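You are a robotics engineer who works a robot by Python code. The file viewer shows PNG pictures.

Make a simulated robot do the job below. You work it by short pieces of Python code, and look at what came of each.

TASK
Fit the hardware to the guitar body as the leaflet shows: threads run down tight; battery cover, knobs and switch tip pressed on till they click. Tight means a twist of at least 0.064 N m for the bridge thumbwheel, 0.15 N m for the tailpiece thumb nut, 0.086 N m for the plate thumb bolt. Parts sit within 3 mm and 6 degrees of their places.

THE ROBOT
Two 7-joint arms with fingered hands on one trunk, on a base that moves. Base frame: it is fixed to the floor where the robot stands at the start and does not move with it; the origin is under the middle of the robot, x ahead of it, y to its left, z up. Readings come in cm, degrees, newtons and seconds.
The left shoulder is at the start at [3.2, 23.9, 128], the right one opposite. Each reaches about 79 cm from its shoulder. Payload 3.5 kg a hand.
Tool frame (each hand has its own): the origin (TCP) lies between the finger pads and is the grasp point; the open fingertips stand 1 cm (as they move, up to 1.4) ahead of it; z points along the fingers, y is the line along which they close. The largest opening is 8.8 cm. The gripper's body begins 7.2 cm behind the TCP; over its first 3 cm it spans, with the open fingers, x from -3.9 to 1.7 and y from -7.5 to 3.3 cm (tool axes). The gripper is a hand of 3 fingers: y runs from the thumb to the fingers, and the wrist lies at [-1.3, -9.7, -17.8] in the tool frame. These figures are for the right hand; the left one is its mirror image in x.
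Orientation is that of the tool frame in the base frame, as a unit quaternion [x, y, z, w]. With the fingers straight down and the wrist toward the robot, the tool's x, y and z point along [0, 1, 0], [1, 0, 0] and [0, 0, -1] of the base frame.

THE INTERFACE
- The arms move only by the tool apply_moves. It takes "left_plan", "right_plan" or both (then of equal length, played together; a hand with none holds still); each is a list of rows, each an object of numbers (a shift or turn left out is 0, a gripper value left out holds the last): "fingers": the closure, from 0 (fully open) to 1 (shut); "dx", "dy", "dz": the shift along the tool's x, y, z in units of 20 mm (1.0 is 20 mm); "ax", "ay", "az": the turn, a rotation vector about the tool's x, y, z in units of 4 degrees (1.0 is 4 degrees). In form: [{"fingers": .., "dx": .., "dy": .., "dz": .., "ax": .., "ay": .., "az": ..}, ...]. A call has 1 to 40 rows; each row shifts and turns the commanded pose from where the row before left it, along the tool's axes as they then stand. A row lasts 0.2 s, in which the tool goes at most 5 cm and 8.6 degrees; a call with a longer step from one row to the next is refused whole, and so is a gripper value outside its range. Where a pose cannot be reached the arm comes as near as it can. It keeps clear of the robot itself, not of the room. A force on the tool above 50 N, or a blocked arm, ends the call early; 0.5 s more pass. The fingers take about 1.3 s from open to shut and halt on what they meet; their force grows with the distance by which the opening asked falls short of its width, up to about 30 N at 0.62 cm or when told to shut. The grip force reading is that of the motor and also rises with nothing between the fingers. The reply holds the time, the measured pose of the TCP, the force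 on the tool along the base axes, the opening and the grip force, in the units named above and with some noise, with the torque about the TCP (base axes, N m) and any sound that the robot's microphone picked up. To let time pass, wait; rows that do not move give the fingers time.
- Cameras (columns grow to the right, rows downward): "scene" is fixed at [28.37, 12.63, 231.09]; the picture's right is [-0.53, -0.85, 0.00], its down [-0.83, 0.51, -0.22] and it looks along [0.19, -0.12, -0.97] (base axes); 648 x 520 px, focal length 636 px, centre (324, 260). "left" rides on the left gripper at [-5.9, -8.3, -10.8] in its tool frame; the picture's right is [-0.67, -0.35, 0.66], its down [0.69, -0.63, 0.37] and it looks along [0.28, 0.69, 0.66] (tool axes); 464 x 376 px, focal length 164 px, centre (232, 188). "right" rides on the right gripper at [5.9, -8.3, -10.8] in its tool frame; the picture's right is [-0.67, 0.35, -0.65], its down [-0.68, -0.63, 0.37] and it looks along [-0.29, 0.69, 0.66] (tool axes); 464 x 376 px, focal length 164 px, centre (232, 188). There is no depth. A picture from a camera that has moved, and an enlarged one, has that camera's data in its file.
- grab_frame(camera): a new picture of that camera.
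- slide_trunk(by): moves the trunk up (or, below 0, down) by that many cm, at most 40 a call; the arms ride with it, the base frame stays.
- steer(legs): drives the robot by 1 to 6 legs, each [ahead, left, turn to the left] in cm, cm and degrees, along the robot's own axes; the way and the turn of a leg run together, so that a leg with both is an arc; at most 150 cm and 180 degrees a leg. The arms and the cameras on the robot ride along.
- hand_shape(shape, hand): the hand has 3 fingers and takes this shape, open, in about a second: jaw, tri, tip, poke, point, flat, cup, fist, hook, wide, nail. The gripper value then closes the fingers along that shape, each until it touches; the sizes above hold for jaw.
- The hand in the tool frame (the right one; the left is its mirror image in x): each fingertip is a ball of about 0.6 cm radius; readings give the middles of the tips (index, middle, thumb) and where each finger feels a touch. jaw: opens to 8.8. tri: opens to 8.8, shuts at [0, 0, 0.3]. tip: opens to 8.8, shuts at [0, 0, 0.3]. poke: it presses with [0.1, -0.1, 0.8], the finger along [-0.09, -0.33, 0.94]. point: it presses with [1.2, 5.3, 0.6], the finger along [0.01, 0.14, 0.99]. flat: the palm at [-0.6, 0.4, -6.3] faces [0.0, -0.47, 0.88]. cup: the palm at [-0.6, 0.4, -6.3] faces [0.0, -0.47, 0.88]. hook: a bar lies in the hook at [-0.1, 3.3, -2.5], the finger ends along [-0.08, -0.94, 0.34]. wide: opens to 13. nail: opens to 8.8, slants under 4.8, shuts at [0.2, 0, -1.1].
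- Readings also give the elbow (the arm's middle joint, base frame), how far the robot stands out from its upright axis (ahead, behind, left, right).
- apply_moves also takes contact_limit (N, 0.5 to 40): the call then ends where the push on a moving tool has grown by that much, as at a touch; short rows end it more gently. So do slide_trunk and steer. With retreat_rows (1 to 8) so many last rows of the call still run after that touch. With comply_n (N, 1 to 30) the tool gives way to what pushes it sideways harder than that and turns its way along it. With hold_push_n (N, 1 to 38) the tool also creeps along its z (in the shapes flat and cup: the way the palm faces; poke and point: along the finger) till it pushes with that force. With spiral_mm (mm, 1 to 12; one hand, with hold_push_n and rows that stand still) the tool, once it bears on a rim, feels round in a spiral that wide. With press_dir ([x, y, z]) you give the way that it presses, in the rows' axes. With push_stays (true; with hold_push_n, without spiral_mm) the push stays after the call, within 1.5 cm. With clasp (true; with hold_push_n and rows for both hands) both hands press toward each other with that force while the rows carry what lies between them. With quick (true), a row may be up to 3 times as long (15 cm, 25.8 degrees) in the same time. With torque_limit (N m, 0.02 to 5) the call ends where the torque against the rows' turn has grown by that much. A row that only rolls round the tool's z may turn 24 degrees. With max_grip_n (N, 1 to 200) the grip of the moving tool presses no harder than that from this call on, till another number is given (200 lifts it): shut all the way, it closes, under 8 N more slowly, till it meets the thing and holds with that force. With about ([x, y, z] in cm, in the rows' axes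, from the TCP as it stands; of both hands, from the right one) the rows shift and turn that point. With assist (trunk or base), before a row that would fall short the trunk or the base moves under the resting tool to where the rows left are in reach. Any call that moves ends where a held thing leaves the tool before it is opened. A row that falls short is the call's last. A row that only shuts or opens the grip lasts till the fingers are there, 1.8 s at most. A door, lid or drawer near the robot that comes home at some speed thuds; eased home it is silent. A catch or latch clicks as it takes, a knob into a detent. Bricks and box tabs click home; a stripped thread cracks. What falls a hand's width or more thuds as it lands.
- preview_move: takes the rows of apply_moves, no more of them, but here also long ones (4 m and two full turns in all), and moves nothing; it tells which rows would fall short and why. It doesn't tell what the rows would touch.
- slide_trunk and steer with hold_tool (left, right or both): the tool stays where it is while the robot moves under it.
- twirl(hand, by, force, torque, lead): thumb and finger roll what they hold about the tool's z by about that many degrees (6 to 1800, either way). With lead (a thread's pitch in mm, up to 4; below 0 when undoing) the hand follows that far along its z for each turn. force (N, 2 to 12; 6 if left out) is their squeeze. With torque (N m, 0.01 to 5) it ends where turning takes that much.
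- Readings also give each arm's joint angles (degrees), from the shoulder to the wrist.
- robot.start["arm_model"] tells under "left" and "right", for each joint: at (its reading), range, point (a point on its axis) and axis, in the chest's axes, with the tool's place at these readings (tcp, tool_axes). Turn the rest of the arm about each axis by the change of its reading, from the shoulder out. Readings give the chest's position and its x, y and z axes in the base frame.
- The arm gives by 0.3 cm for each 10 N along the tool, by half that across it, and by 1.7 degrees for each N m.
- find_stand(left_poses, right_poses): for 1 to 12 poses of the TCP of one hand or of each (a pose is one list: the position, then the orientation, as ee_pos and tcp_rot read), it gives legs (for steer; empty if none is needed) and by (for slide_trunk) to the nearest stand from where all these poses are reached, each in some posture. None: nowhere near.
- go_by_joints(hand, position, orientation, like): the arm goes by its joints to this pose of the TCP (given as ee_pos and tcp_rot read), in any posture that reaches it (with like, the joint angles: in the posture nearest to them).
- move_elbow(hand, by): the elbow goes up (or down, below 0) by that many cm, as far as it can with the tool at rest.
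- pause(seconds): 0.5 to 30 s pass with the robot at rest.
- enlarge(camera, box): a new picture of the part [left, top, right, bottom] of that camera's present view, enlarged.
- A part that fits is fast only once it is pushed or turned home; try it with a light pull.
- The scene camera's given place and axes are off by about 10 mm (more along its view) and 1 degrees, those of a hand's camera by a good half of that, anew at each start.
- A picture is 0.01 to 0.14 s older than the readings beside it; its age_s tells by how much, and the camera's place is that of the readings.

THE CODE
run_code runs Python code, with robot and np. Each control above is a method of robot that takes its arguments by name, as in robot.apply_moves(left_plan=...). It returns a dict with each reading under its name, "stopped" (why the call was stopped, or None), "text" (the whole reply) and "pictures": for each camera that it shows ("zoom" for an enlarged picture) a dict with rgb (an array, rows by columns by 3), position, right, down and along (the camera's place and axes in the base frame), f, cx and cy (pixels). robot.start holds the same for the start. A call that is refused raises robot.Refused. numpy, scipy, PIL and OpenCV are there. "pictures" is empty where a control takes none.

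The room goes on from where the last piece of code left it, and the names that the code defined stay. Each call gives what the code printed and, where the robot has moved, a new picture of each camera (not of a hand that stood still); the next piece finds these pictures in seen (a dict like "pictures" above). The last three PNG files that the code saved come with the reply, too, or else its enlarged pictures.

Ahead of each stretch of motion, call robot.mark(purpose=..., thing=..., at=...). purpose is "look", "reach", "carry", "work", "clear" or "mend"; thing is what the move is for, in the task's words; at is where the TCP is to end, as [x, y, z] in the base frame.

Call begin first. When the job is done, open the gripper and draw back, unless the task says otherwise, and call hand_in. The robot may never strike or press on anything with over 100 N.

Request:
begin()

```text
The code runs in /workdir/runs/start0.
time_s: 0.0
left_ee_pos: [52.41, 19.7, 108.41]
left_tcp_rot: [0.707, 0.707, 0.001, 0.0]
left_contact_force: [0.2, 0.2, -1.2]
left_wrist_torque: [-0.02, -0.01, 0.01]
left_gripper_width: 8.78
left_finger_force: 0.1
left_shape: jaw
left_fingertips: [[-0.44, 4.89, 0.14], [0.87, 4.97, 0.32], [-0.01, -4.96, 0.14]]
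left_joint angles: [39.0, 3.6, 5.5, 107.0, 49.8, -134.4, 55.1]
left_elbow: [23.29, 23.58, 105.16]
right_ee_pos: [28.5, -47.9, 108.64]
right_tcp_rot: [0.706, 0.708, -0.001, 0.0]
right_contact_force: [-0.4, 0.2, 0.0]
right_wrist_torque: [-0.01, 0.02, 0.02]
right_gripper_width: 8.75
right_finger_force: 0.1
right_shape: jaw
right_fingertips: [[0.41, 4.89, 0.22], [-0.94, 4.94, 0.16], [-0.02, -5.04, 0.15]]
right_joint angles: [-21.9, 52.8, 44.4, 128.7, 100.3, -102.9, 37.1]
right_elbow: [-5.94, -48.65, 112.33]
trunk travel left (down, up): [-35.1, 10.3]
robot x, y, heading: [0.14, -0.26, 0.2]
stands out: [58.8, 23.0, 29.9, 56.6]
chest position: [-1.84, -0.17, 127.57]
chest axes: [[0.9995, 0.0, -0.0312], [0.0, 1.0, 0.0012], [0.0312, -0.0012, 0.9995]]
at 0 s; pictures: scene, right, left
```

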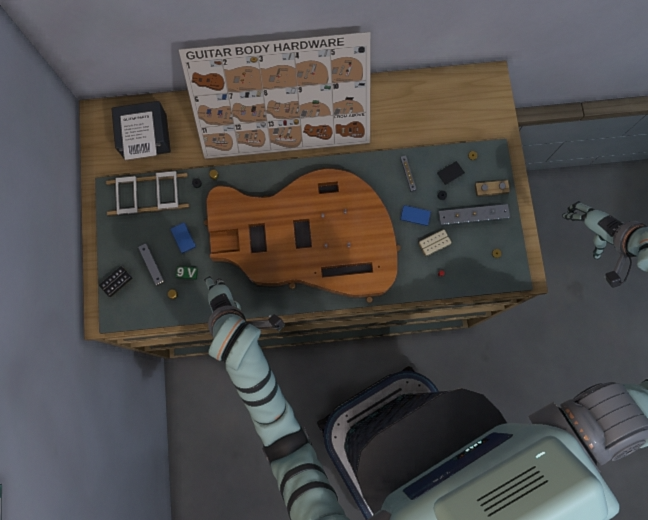

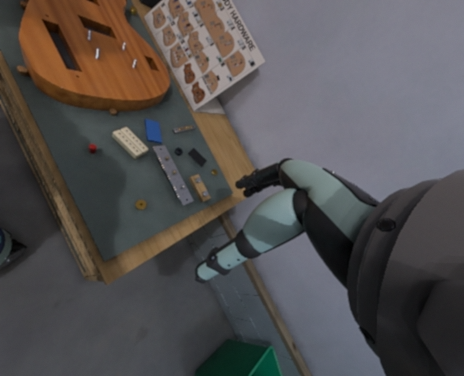

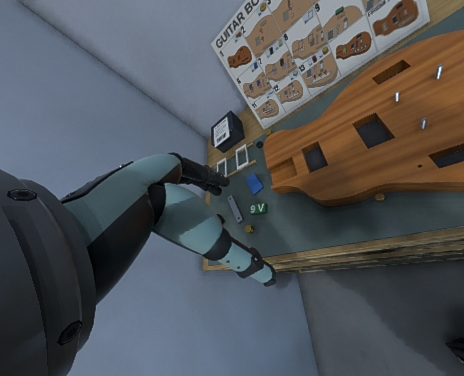

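```python
from PIL import Image
import json
print({k:(v if k not in('pictures',) else None) for k,v in robot.start.items()})
r=robot.enlarge(camera="scene", box=[170,20,380,170])
z=r['pictures']['zoom']; print(z['rgb'].shape, {k:v for k,v in z.items() if k!='rgb'})
```

```text
{'stopped': None, 'text': 'time_s: 0.0\nleft_ee_pos: [52.41, 19.7, 108.41]\nleft_tcp_rot: [0.707, 0.707, 0.001, 0.0]\nleft_contact_force: [0.2, 0.2, -1.2]\nleft_wrist_torque: [-0.02, -0.01, 0.01]\nleft_gripper_width: 8.78\nleft_finger_force: 0.1\nleft_shape: jaw\nleft_fingertips: [[-0.44, 4.89, 0.14], [0.87, 4.97, 0.32], [-0.01, -4.96, 0.14]]\nleft_joint angles: [39.0, 3.6, 5.5, 107.0, 49.8, -134.4, 55.1]\nleft_elbow: [23.29, 23.58, 105.16]\nright_ee_pos: [28.5, -47.9, 108.64]\nright_tcp_rot: [0.706, 0.708, -0.001, 0.0]\nright_contact_force: [-0.4, 0.2, 0.0]\nright_wrist_torque: [-0.01, 0.02, 0.02]\nright_gripper_width: 8.75\nright_finger_force: 0.1\nright_shape: jaw\nright_fingertips: [[0.41, 4.89, 0.22], [-0.94, 4.94, 0.16], [-0.02, -5.04, 0.15]]\nright_joint angles: [-21.9, 52.8, 44.4, 128.7, 100.3, -102.9, 37.1]\nright_elbow: [-5.94, -48.65, 112.33]\ntrunk travel left (down, up): [-35.1, 10.3]\nrobot x, y, heading: [0.14, -0.26, 0.2]\nstands out: [58.8, 23.0, 29.9, 56.6]\nchest position: [-1.84, -0.17, 127.57]\nchest axes: [[0.9995, 0.0, -0.0312], [0.0, 1.0, 0.0012], [0.0312, -0.0012, 0.9995]]', 'time_s': 0.0, 'left_ee_pos': [52.41, 19.7, 108.41], 'left_tcp_rot': [0.707, 0.707, 0.001, 0.0], 'left_contact_force': [0.2, 0.2, -1.2], 'left_wrist_torque': [-0.02, -0.01, 0.01], 'left_gripper_width': 8.78, 'left_finger_force': 0.1, 'left_shape': 'jaw', 'left_fingertips': [[-0.44, 4.89, 0.14], [0.87, 4.97, 0.32], [-0.01, -4.96, 0.14]], 'left_joint angles': [39.0, 3.6, 5.5, 107.0, 49.8, -134.4, 55.1],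 'left_elbow': [23.29, 23.58, 105.16], 'right_ee_pos': [28.5, -47.9, 108.64], 'right_tcp_rot': [0.706, 0.708, -0.001, 0.0], 'right_contact_force': [-0.4, 0.2, 0.0], 'right_wrist_torque': [-0.01, 0.02, 0.02], 'right_gripper_width': 8.75, 'right_finger_force': 0.1, 'right_shape': 'jaw', 'right_fingertips': [[0.41, 4.89, 0.22], [-0.94, 4.94, 0.16], [-0.02, -5.04, 0.15]], 'right_joint angles': [-21.9, 52.8, 44.4, 128.7, 100.3, -102.9, 37.1], 'right_elbow': [-5.94, -48.65, 112.33], 'trunk travel left (down, up)': [-35.1, 10.3], 'robot x, y, heading': [0.14, -0.26, 0.2], 'stands out': [58.8, 23.0, 29.9, 56.6], 'chest position': [-1.84, -0.17, 127.57], 'chest axes': [[0.9995, 0.0, -0.0312], [0.0, 1.0, 0.0012], [0.0312, -0.0012, 0.9995]], 'pictures': None, 'arm_model': {'left': {'at': [38.96, 3.6, 5.51, 106.95, 49.81, -134.42, 55.13], 'range': [[-66.0, 170.0], [-23.0, 147.0], [-147.0, 147.0], [2.0, 144.0], [-164.0, 164.0], [-164.0, 164.0], [-172.0, 172.0]], 'point': [[3.84, 17.46, 0.09], [5.1, 24.07, 0.51], [10.62, 24.05, -6.63], [25.8, 23.74, -21.54], [33.41, 22.88, -15.77], [44.59, 21.22, 0.05], [48.03, 21.22, -4.24]], 'axis': [[0.0003, -0.9557, -0.2943], [0.7769, -0.1851, 0.6018], [-0.6121, 0.0022, 0.7908], [-0.0724, -0.996, -0.0533], [-0.5748, 0.0853, -0.8138], [-0.8671, -0.4952, -0.054], [-0.6261, 0.0011, 0.7798]], 'slides': [False, False, False, False, False, False, False], 'tcp': [54.82, 19.93, -17.42], 'tool_axes': [[-0.0001, 1.0, -0.0015], [0.9995, 0.0001, 0.0307], [0.0307, -0.0015, -0.9995]]}, 'right': {'at': [-21.91, 52.82, 44.42, 128.65, 100.34, -102.94, 37.15], 'range': [[-66.0, 170.0], [-23.0, 147.0], [-147.0, 147.0], [2.0, 144.0], [-164.0, 164.0], [-164.0, 164.0], [-172.0, 172.0]], 'point': [[3.84, -17.14, 0.14], [3.1, -23.84, 0.28], [0.36, -30.89, -4.67], [-3.66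, -48.8, -15.41], [4.67, -50.67, -11.04], [20.71, -48.94, -0.19], [24.16, -48.95, -4.48]], 'axis': [[-0.0004, -0.955, 0.2967], [-0.9282, 0.1108, 0.3553], [-0.3027, -0.7801, -0.5476], [-0.495, -0.3623, 0.7898], [0.8251, 0.0889, 0.5579], [0.7216, -0.6896, -0.0609], [0.6267, -0.0007, -0.7793]], 'slides': [False, False, False, False, False, False, False], 'tcp': [30.95, -47.69, -17.67], 'tool_axes': [[-0.001, 1.0, -0.0017], [0.9995, 0.001, 0.0315], [0.0315, -0.0017, -0.9995]]}}}
(520, 648, 3) {'position': array([ 28.37,  12.63, 231.09]), 'right': array([-0.5257, -0.8507,  0.    ]), 'down': array([-0.8289,  0.5123, -0.2247]), 'along': array([ 0.1912, -0.1181, -0.9744]), 'f': 1963.8, 'cx': 475.2, 'cy': 769.1, 'age_s': 0.072}
at 0 s; pictures: 002_zoom.png
```

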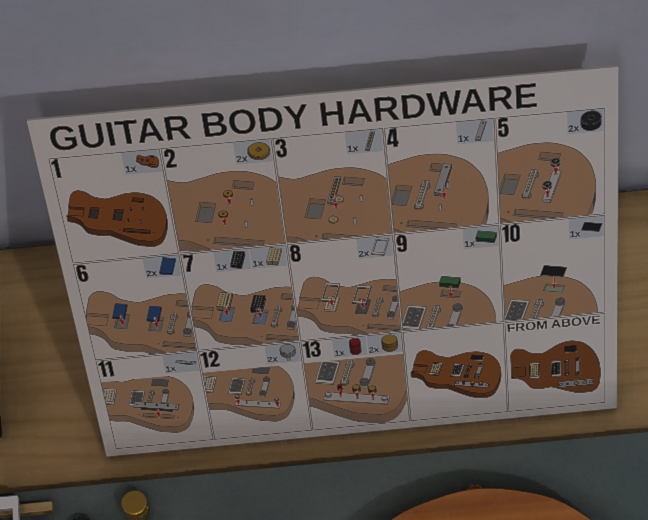

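```python
import cv2
def zoom(cam,box,name=None,scale=1):
    r=robot.enlarge(camera=cam, box=[float(b) for b in box])
    z=r['pictures']['zoom']
    if name:
        im=Image.fromarray(z['rgb'])
        if scale!=1: im=im.resize((int(im.width*scale),int(im.height*scale)),Image.LANCZOS)
        im.save(name)
    return z
zoom('scene',[180,55,270,127],'a.png',1.6)
zoom('scene',[240,50,330,122],'b.png',1.6)
zoom('scene',[290,45,380,117],'c.png',1.6)
```

```text
at 0 s; pictures: a.png, b.png, c.png
```

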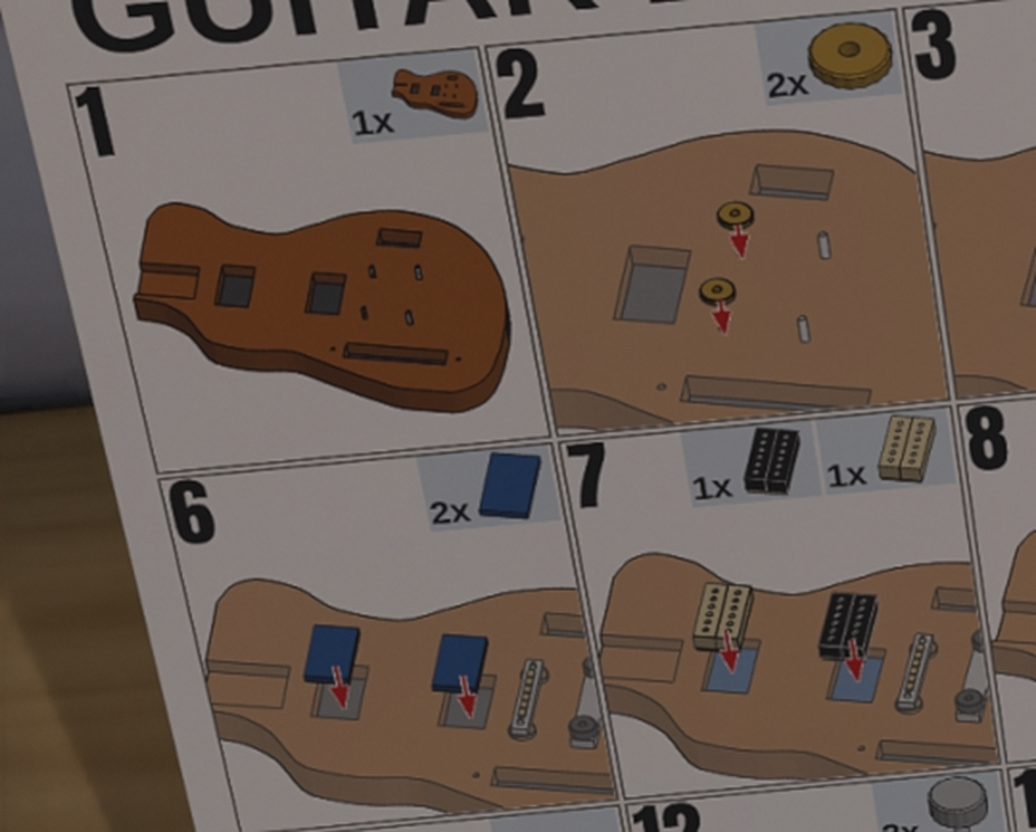

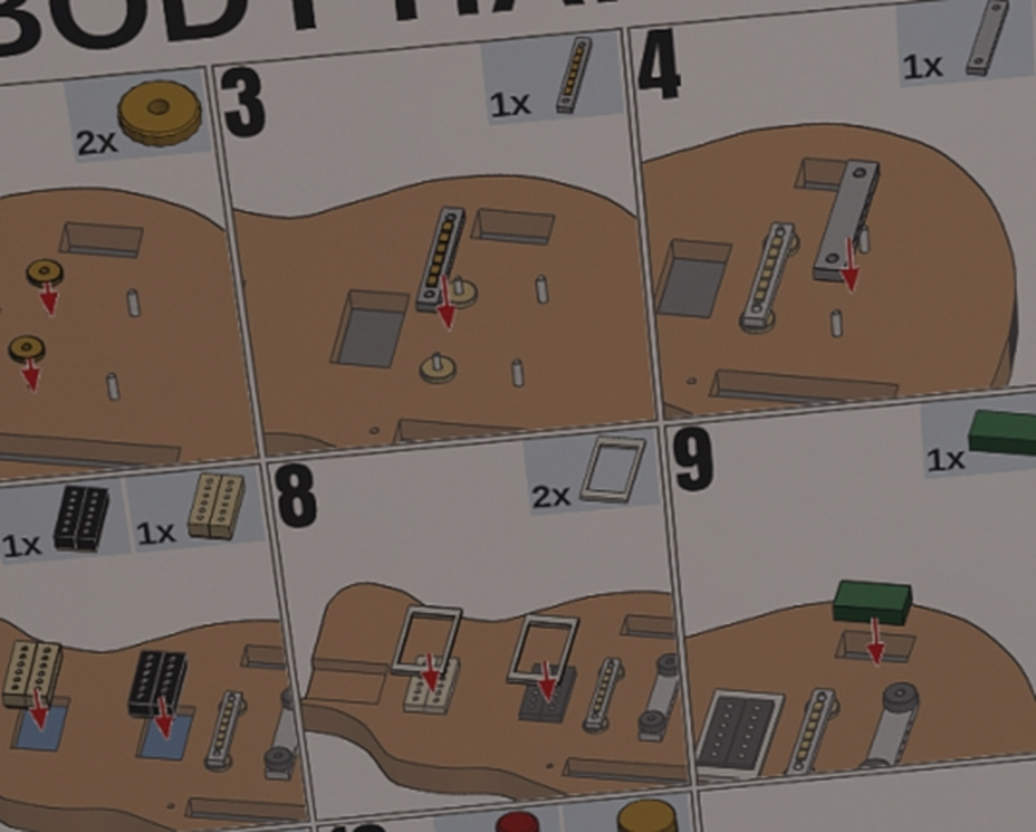

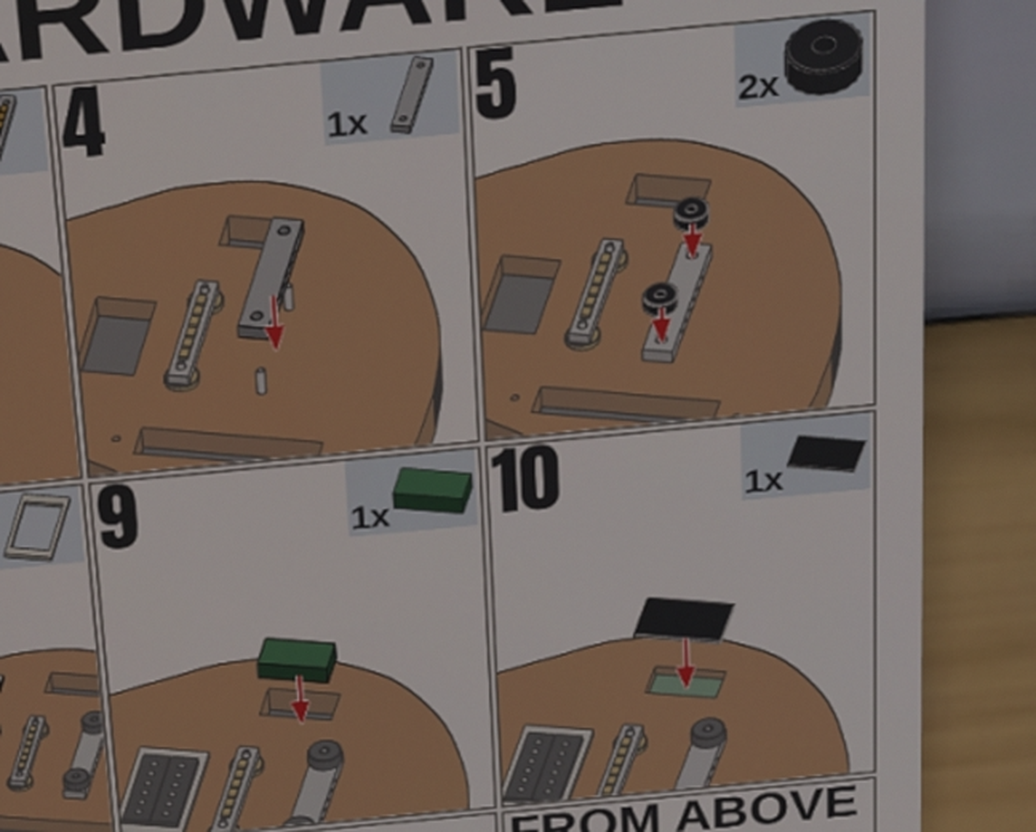

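```python
zoom('scene',[190,95,280,167],'a.png',1.6)
zoom('scene',[245,90,335,162],'b.png',1.6)
zoom('scene',[290,85,380,157],'c.png',1.6)
```

```text
at 0 s; pictures: a.png, b.png, c.png
```

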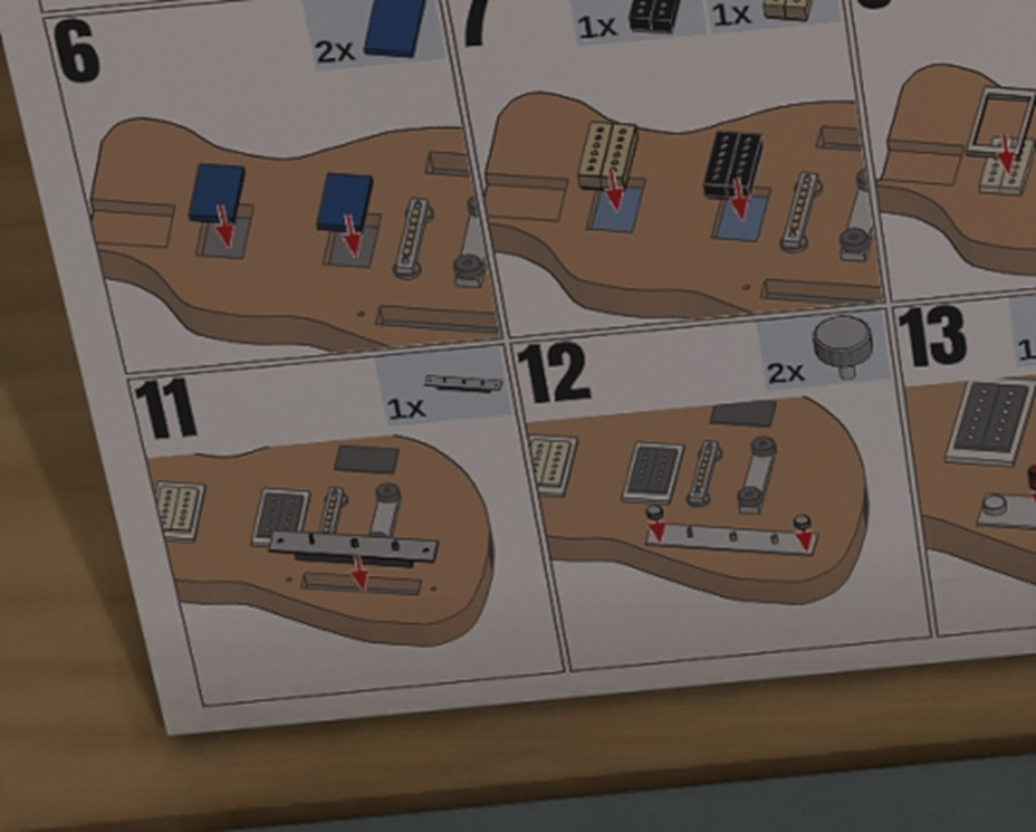

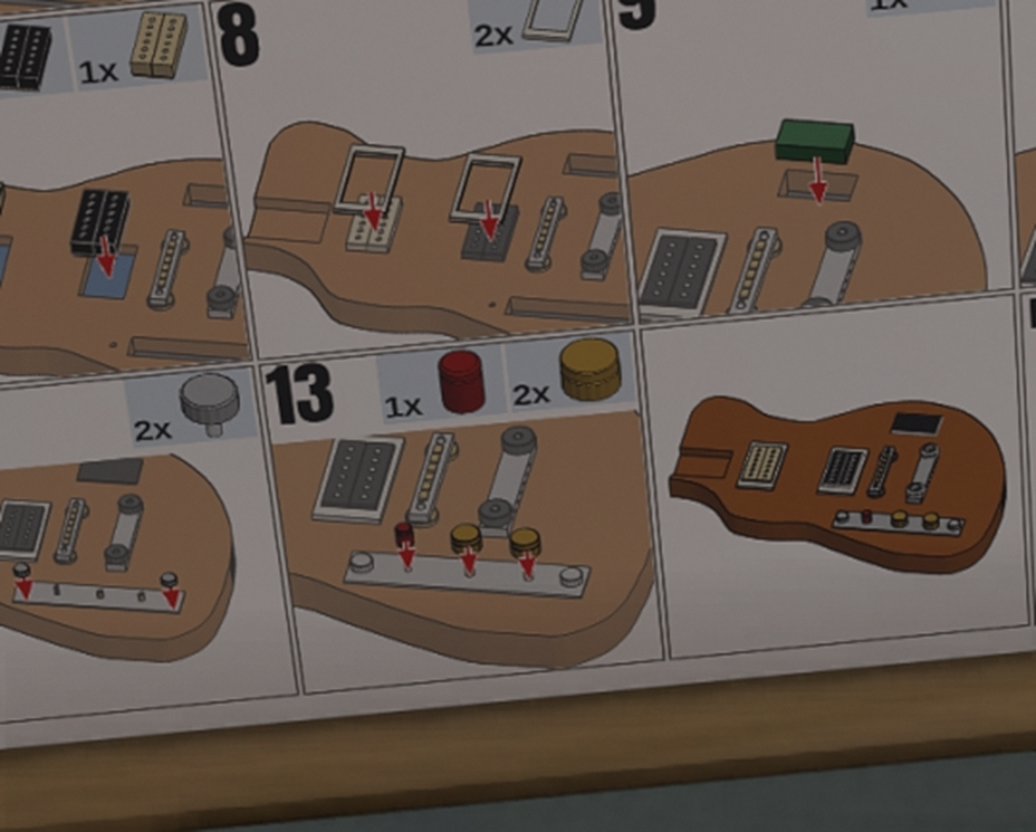

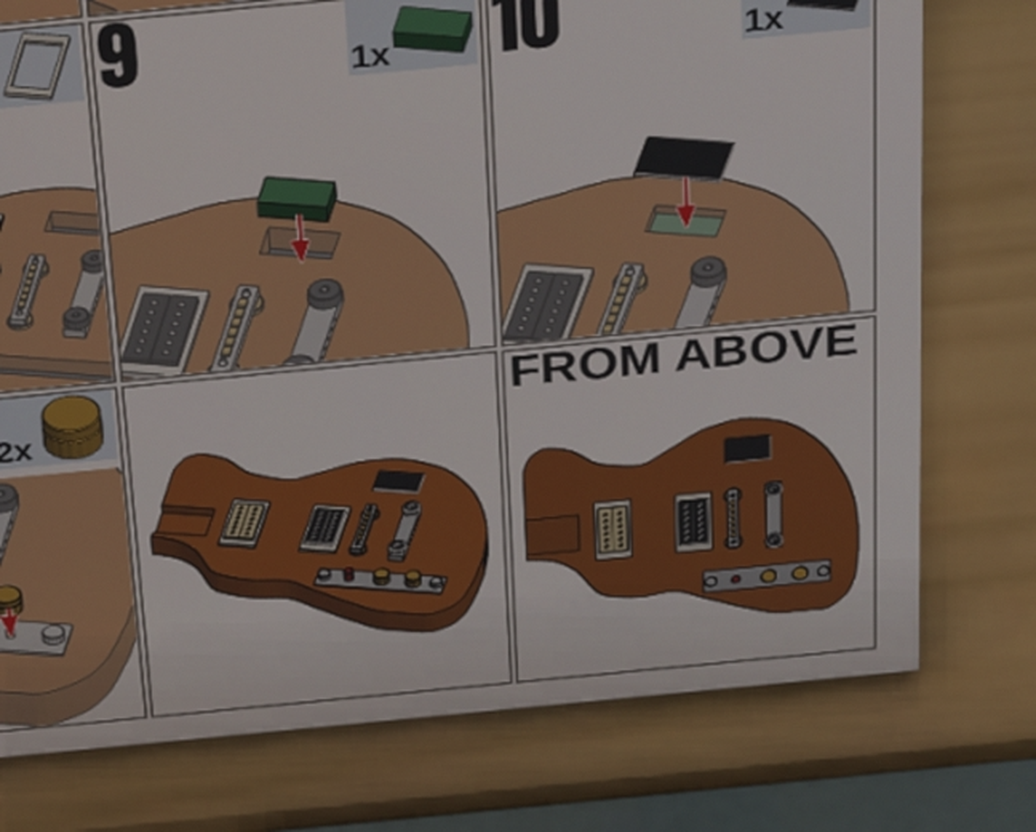

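```python
zoom('scene',[90,155,240,315],'a.png',1.7)
zoom('scene',[385,135,535,295],'b.png',1.7)
zoom('scene',[200,155,410,310],'c.png',1.7)
```

```text
at 0 s; pictures: a.png, b.png, c.png
```

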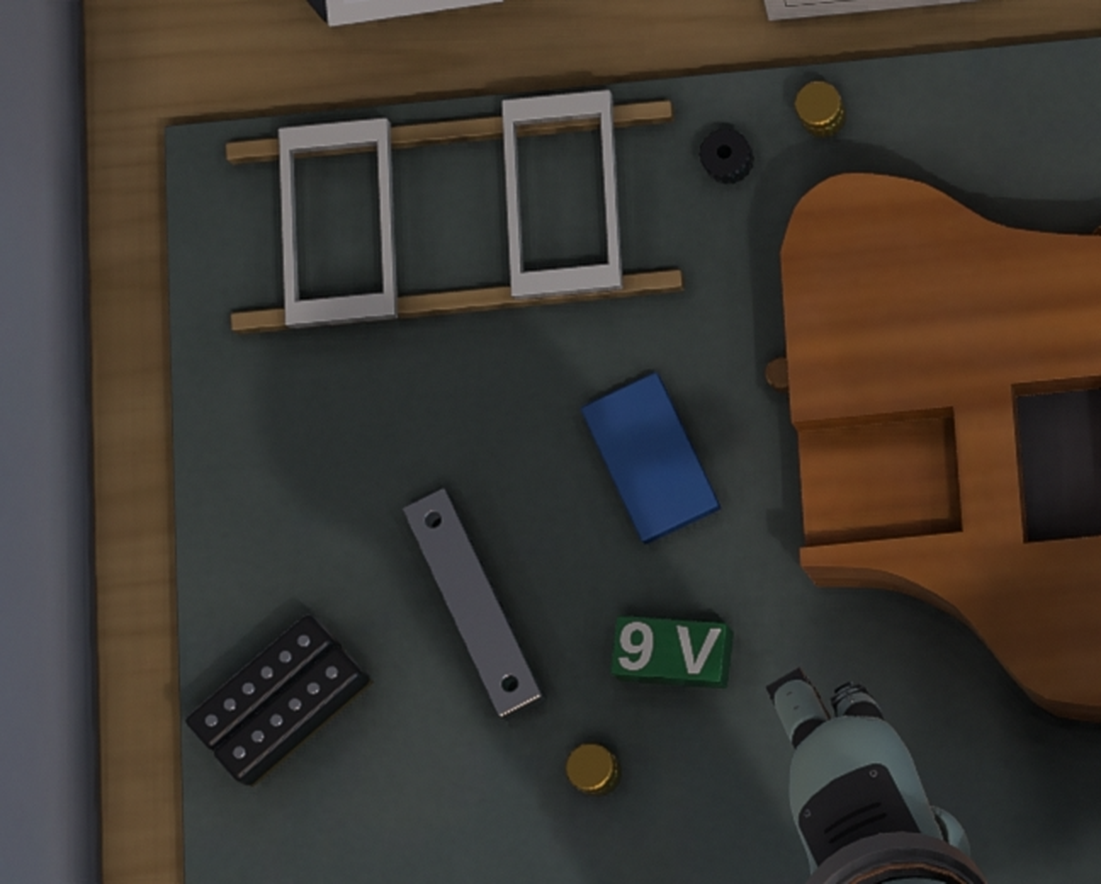

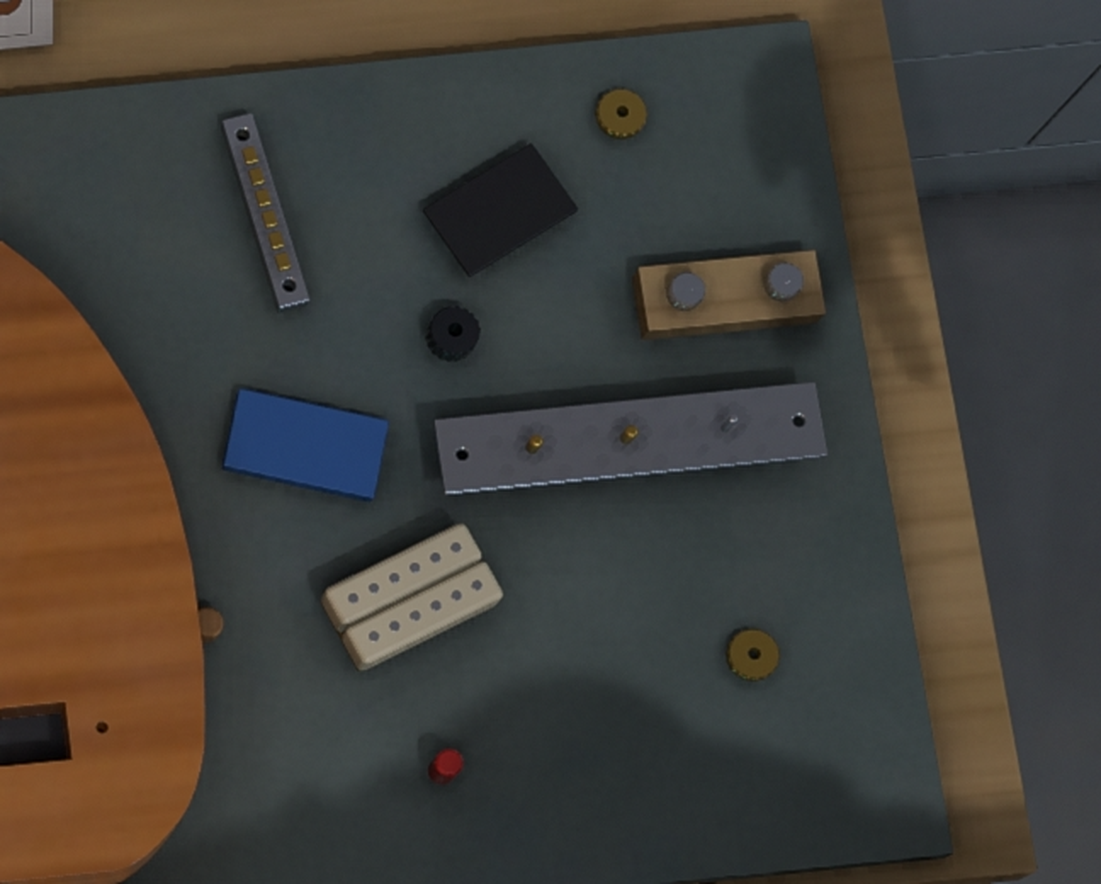

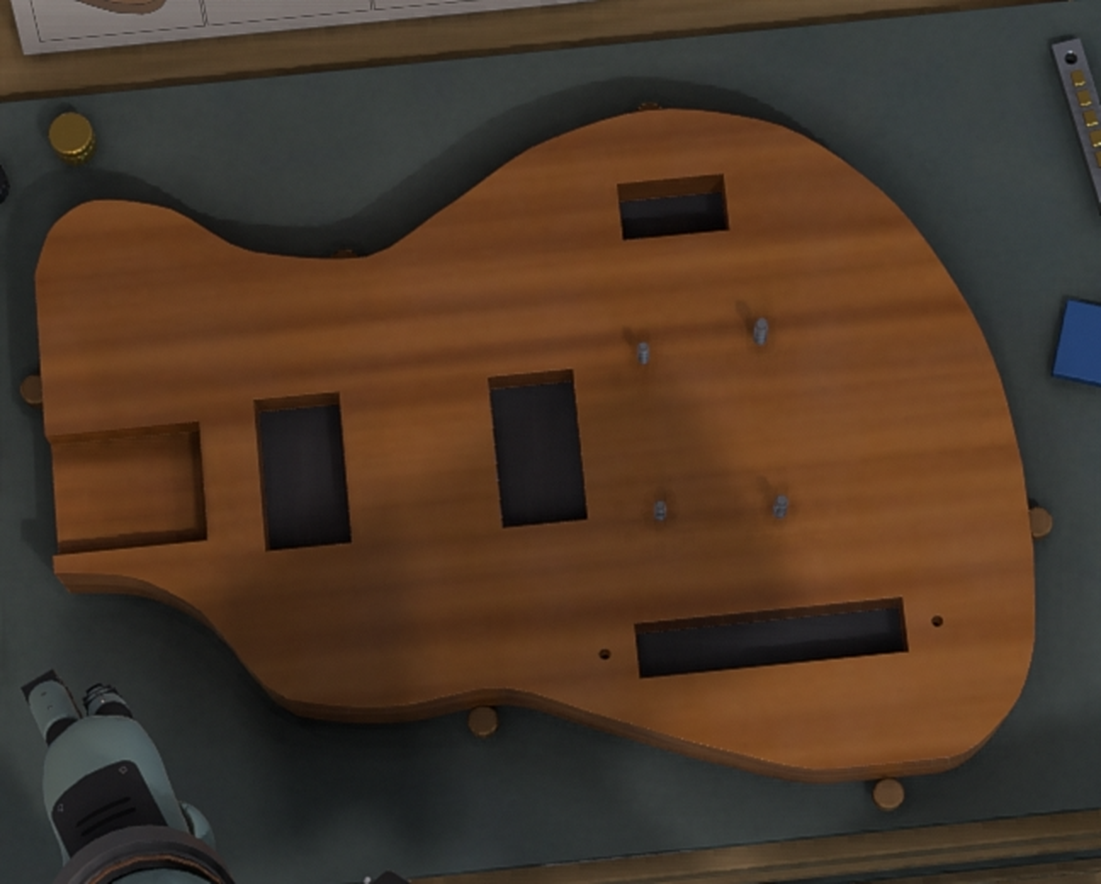

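```python
zl=zoom('left',[364,40,464,160],'a.png',2)
zr=zoom('right',[40,10,160,110],'b.png',2)
zr2=zoom('right',[70,100,230,230],'c.png',2)
for z in (zl,zr,zr2): print(z['rgb'].shape,{k:v for k,v in z.items() if k!='rgb'})
```

```text
(376, 464, 3) {'position': array([ 44.13,  13.8 , 119.29]), 'right': array([-0.3493, -0.6692, -0.6558]), 'down': array([-0.6301,  0.6858, -0.3643]), 'along': array([ 0.6935,  0.2861, -0.6612]), 'f': 513.4, 'cx': -262.9, 'cy': 463.7, 'age_s': 0.087}
(376, 464, 3) {'position': array([ 20.3 , -42.12, 119.74]), 'right': array([ 0.3508, -0.6696,  0.6546]), 'down': array([-0.6281, -0.6867, -0.3659]), 'along': array([ 0.6946, -0.2828, -0.6615]), 'f': 616.1, 'cx': 728.3, 'cy': 669.3, 'age_s': 0.067}
(376, 464, 3) {'position': array([ 20.3 , -42.12, 119.74]), 'right': array([ 0.3508, -0.6696,  0.6546]), 'down': array([-0.6281, -0.6867, -0.3659]), 'along': array([ 0.6946, -0.2828, -0.6615]), 'f': 473.9, 'cx': 469.2, 'cy': 254.5, 'age_s': 0.067}
at 0 s; pictures: a.png, b.png, c.png
```

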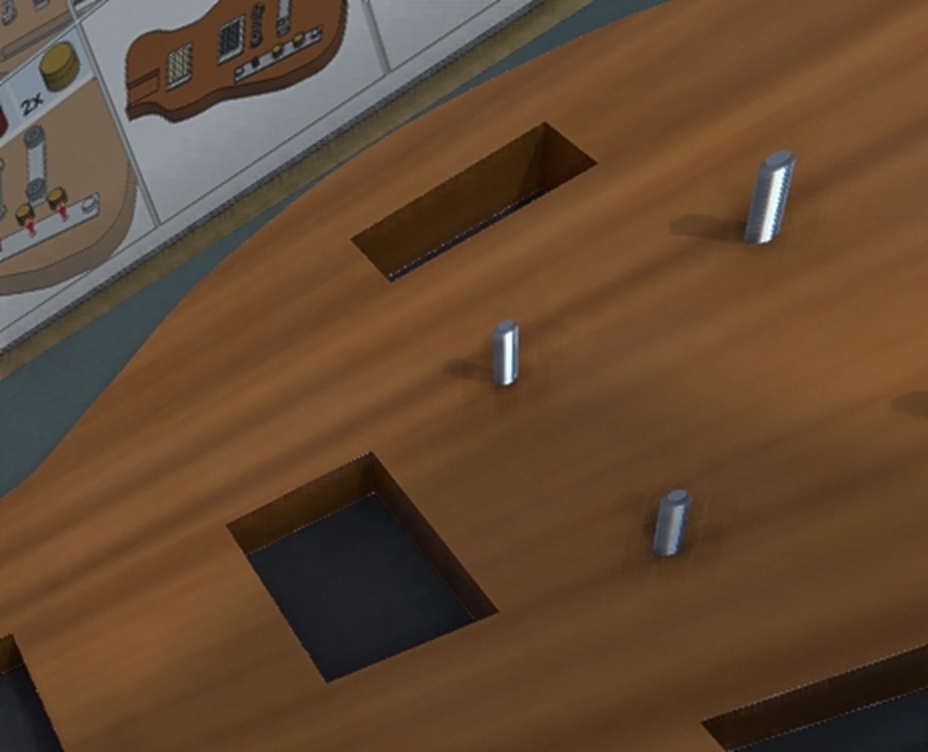

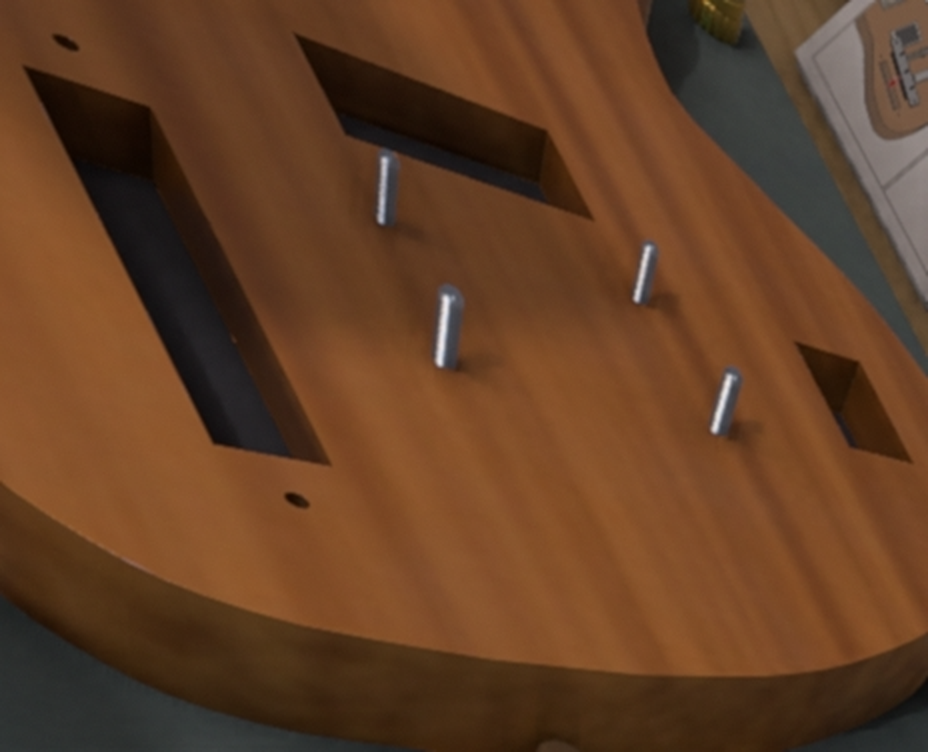

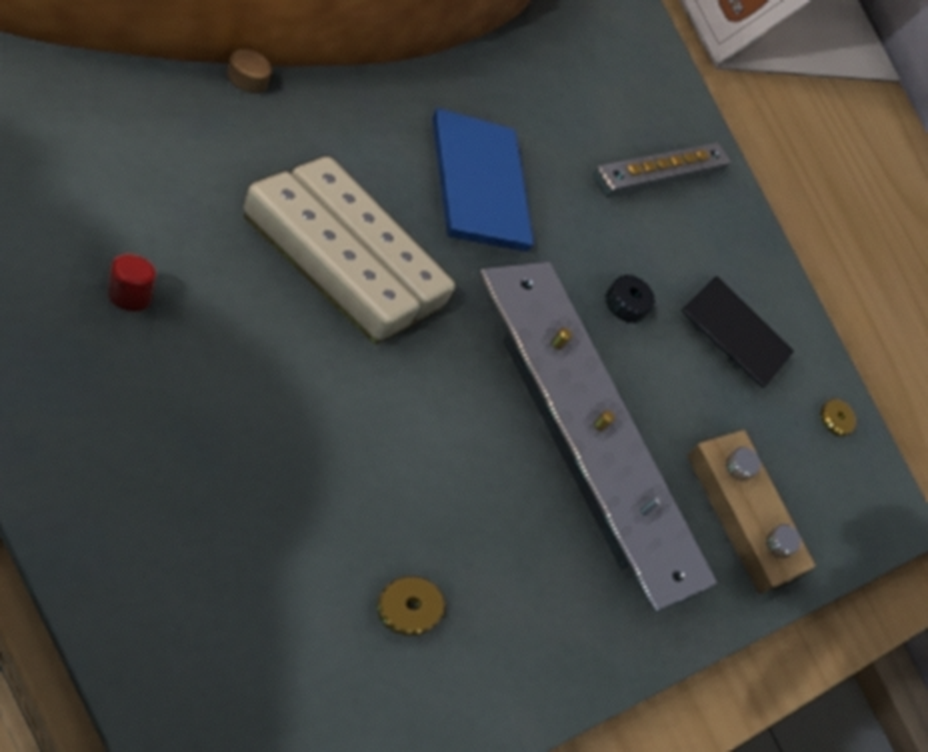

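```python
lib = r'''
import numpy as np, cv2, pickle
from PIL import Image, ImageDraw
from scipy.spatial.transform import Rotation as Rot
from scipy.optimize import least_squares
np.set_printoptions(precision=3,suppress=True,linewidth=160)
def camR(z): 
    R=np.array([z['right'],z['down'],z['along']],float).T
    U,_,Vt=np.linalg.svd(R); return U@Vt
def corrected(z,CAL):
    c=CAL[z['cam']]; R=camR(z)
    return np.array(z['position'],float)+R@c[:3], R@Rot.from_rotvec(np.radians(c[3:6])).as_matrix()
def projc(z,P,CAL):
    p,R=corrected(z,CAL); q=(np.atleast_2d(P)-p)@R
    return np.c_[z['cx']+z['f']*q[:,0]/q[:,2], z['cy']+z['f']*q[:,1]/q[:,2]]
def rayc(z,uv,CAL):
    p,R=corrected(z,CAL); d=R@np.array([(uv[0]-z['cx'])/z['f'],(uv[1]-z['cy'])/z['f'],1.])
    return p,d/np.linalg.norm(d)
'''
open('lib0.py','w').write(lib); exec(lib)
CAL={k:np.zeros(6) for k in('scene','left','right')}
def zoom(cam,box,name=None,scale=1):
    r=robot.enlarge(camera=cam, box=[float(b) for b in box])
    z=dict(r['pictures']['zoom']); z['cam']=cam; z['scale']=scale
    if name:
        im=Image.fromarray(z['rgb'])
        if scale!=1: im=im.resize((int(round(im.width*scale)),int(round(im.height*scale))),Image.LANCZOS)
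        im.save(name)
    return z
def proj(z,P): return projc(z,P,CAL)
def ray(z,uv): return rayc(z,uv,CAL)
def onz(z,uv,h,sc=None):
    sc=z['scale'] if sc is None else sc
    p,d=ray(z,np.array(uv)/sc); return p+d*(h-p[2])/d[2]
OBS=[]
def add(z,d,sig=1.0):
    zz={k:v for k,v in z.items() if k!='rgb'}
    for n,uv in d.items(): OBS.append((n,zz,np.array(uv,float)/z['scale'],sig))
def tri(lst):
    A=np.zeros((3,3));b=np.zeros(3)
    for z,uv in lst:
        p,d=ray(z,uv); M=np.eye(3)-np.outer(d,d); A+=M;b+=M@p
    return np.linalg.solve(A,b)
zl['cam']='left';zr['cam']='right';zr2['cam']='right'
for z in (zl,zr,zr2): z['scale']=2
zc=zoom('scene',[200,155,410,310],None,1.7); zsR=zoom('scene',[385,135,535,295],None,1.7); zsL=zoom('scene',[90,155,240,315],None,1.7)
add(zc,dict(bpFL=(488,378),bpFR=(573,369),bpNR=(587,518),bpNL=(503,527),npFL=(254,401),npFR=(339,392),npNR=(352,541),npNL=(267,550),
 batFL=(617,184),batFR=(723,174),batNR=(729,229),batNL=(623,239),ctlFL=(635,624),ctlFR=(903,597),ctlNR=(908,650),ctlNL=(640,677),h1=(604,654),h2=(937,621)))
add(zl,dict(bpFL=(226,526),bpFR=(371,452),bpNR=(498,611),bpNL=(328,683),batFL=(350,239),batFR=(545,122),batNR=(598,162),batNL=(390,282),ctlFL=(700,721),bF=(506,325),bN=(678,496),tF=(779,158)))
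add(zr,dict(bpNL=(295,34),bpFL=(547,129),bpFR=(594,220),ctlNL=(23,65),ctlFL=(151,107),ctlFR=(331,465),ctlNR=(213,442),h1=(65,42),h2=(296,499),batNL=(795,342),batFL=(859,361),batFR=(912,463),batNR=(853,446),bN=(387,155),bF=(649,245),tN=(450,290),tF=(732,372)))
add(zsR,dict(w1=(754,654),w2=(622,112),nutR=(455,330),red=(448,763),ph1=(462,454),ph2=(798,421),bolt1=(686,289),bolt2=(784,279),brN=(289,286),brF=(243,134)))
add(zr2,dict(w1=(413,603),w2=(840,416),nutR=(633,290),red=(133,268),ph1=(527,284),ph2=(678,576),bolt1=(744,461),bolt2=(784,539),brN=(617,173),brF=(715,153)))
for n in sorted(set(o[0] for o in OBS)):
    l=[(o[1],o[2]) for o in OBS if o[0]==n]
    if len(l)>1:
        P=tri(l); print(n,P,[np.round(np.linalg.norm(proj(z,P)[0]-uv),1) for z,uv in l])
```

```text
bF [64.687 -9.113 86.834] [np.float64(5.2), np.float64(4.3)]
bN [57.889 -6.095 86.768] [np.float64(4.4), np.float64(3.8)]
batFL [ 73.354 -12.848  84.662] [np.float64(15.7), np.float64(3.6), np.float64(14.9)]
batFR [ 71.186 -17.341  84.744] [np.float64(14.8), np.float64(2.8), np.float64(14.1)]
batNL [ 70.911 -11.74   84.602] [np.float64(15.6), np.float64(3.9), np.float64(15.5)]
batNR [ 68.751 -16.237  84.782] [np.float64(14.1), np.float64(4.0), np.float64(13.6)]
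bolt1 [ 52.13  -48.004  82.446] [np.float64(8.6), np.float64(6.3)]
bolt2 [ 50.31  -52.082  82.286] [np.float64(8.0), np.float64(5.8)]
bpFL [68.347 -2.98  84.492] [np.float64(17.5), np.float64(6.0), np.float64(18.8)]
bpFR [66.663 -6.558 84.567] [np.float64(16.8), np.float64(5.6), np.float64(18.1)]
bpNL [61.853 -0.039 84.417] [np.float64(18.3), np.float64(8.3), np.float64(21.9)]
bpNR [61.814 -5.012 80.722] [np.float64(5.4), np.float64(9.2)]
brF [ 68.636 -35.314  81.709] [np.float64(11.7), np.float64(7.7)]
brN [ 61.488 -33.196  81.571] [np.float64(11.3), np.float64(8.4)]
ctlFL [54.849 -2.943 84.552] [np.float64(17.3), np.float64(11.0), np.float64(21.8)]
ctlFR [ 49.884 -13.948  84.787] [np.float64(12.5), np.float64(21.7)]
ctlNL [52.814 -1.966 84.703] [np.float64(14.6), np.float64(29.6)]
ctlNR [ 47.689 -12.859  84.75 ] [np.float64(12.7), np.float64(24.1)]
h1 [54.56  -1.131 84.685] [np.float64(14.7), np.float64(28.6)]
h2 [ 48.173 -14.686  84.732] [np.float64(12.2), np.float64(22.0)]
nutR [ 55.871 -38.297  81.876] [np.float64(10.4), np.float64(8.0)]
ph1 [ 50.803 -35.203  82.606] [np.float64(9.5), np.float64(8.4)]
ph2 [ 44.552 -48.927  82.247] [np.float64(6.6), np.float64(5.4)]
red [ 39.46  -27.126  82.382] [np.float64(10.0), np.float64(13.1)]
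tF [ 62.744 -14.231  87.239] [np.float64(5.9), np.float64(4.3)]
w1 [ 36.796 -41.728  80.86 ] [np.float64(7.3), np.float64(8.0)]
w2 [ 60.891 -50.902  81.063] [np.float64(9.0), np.float64(5.7)]
at 0 s; pictures: 015_zoom.png, 016_zoom.png, 017_zoom.png
```

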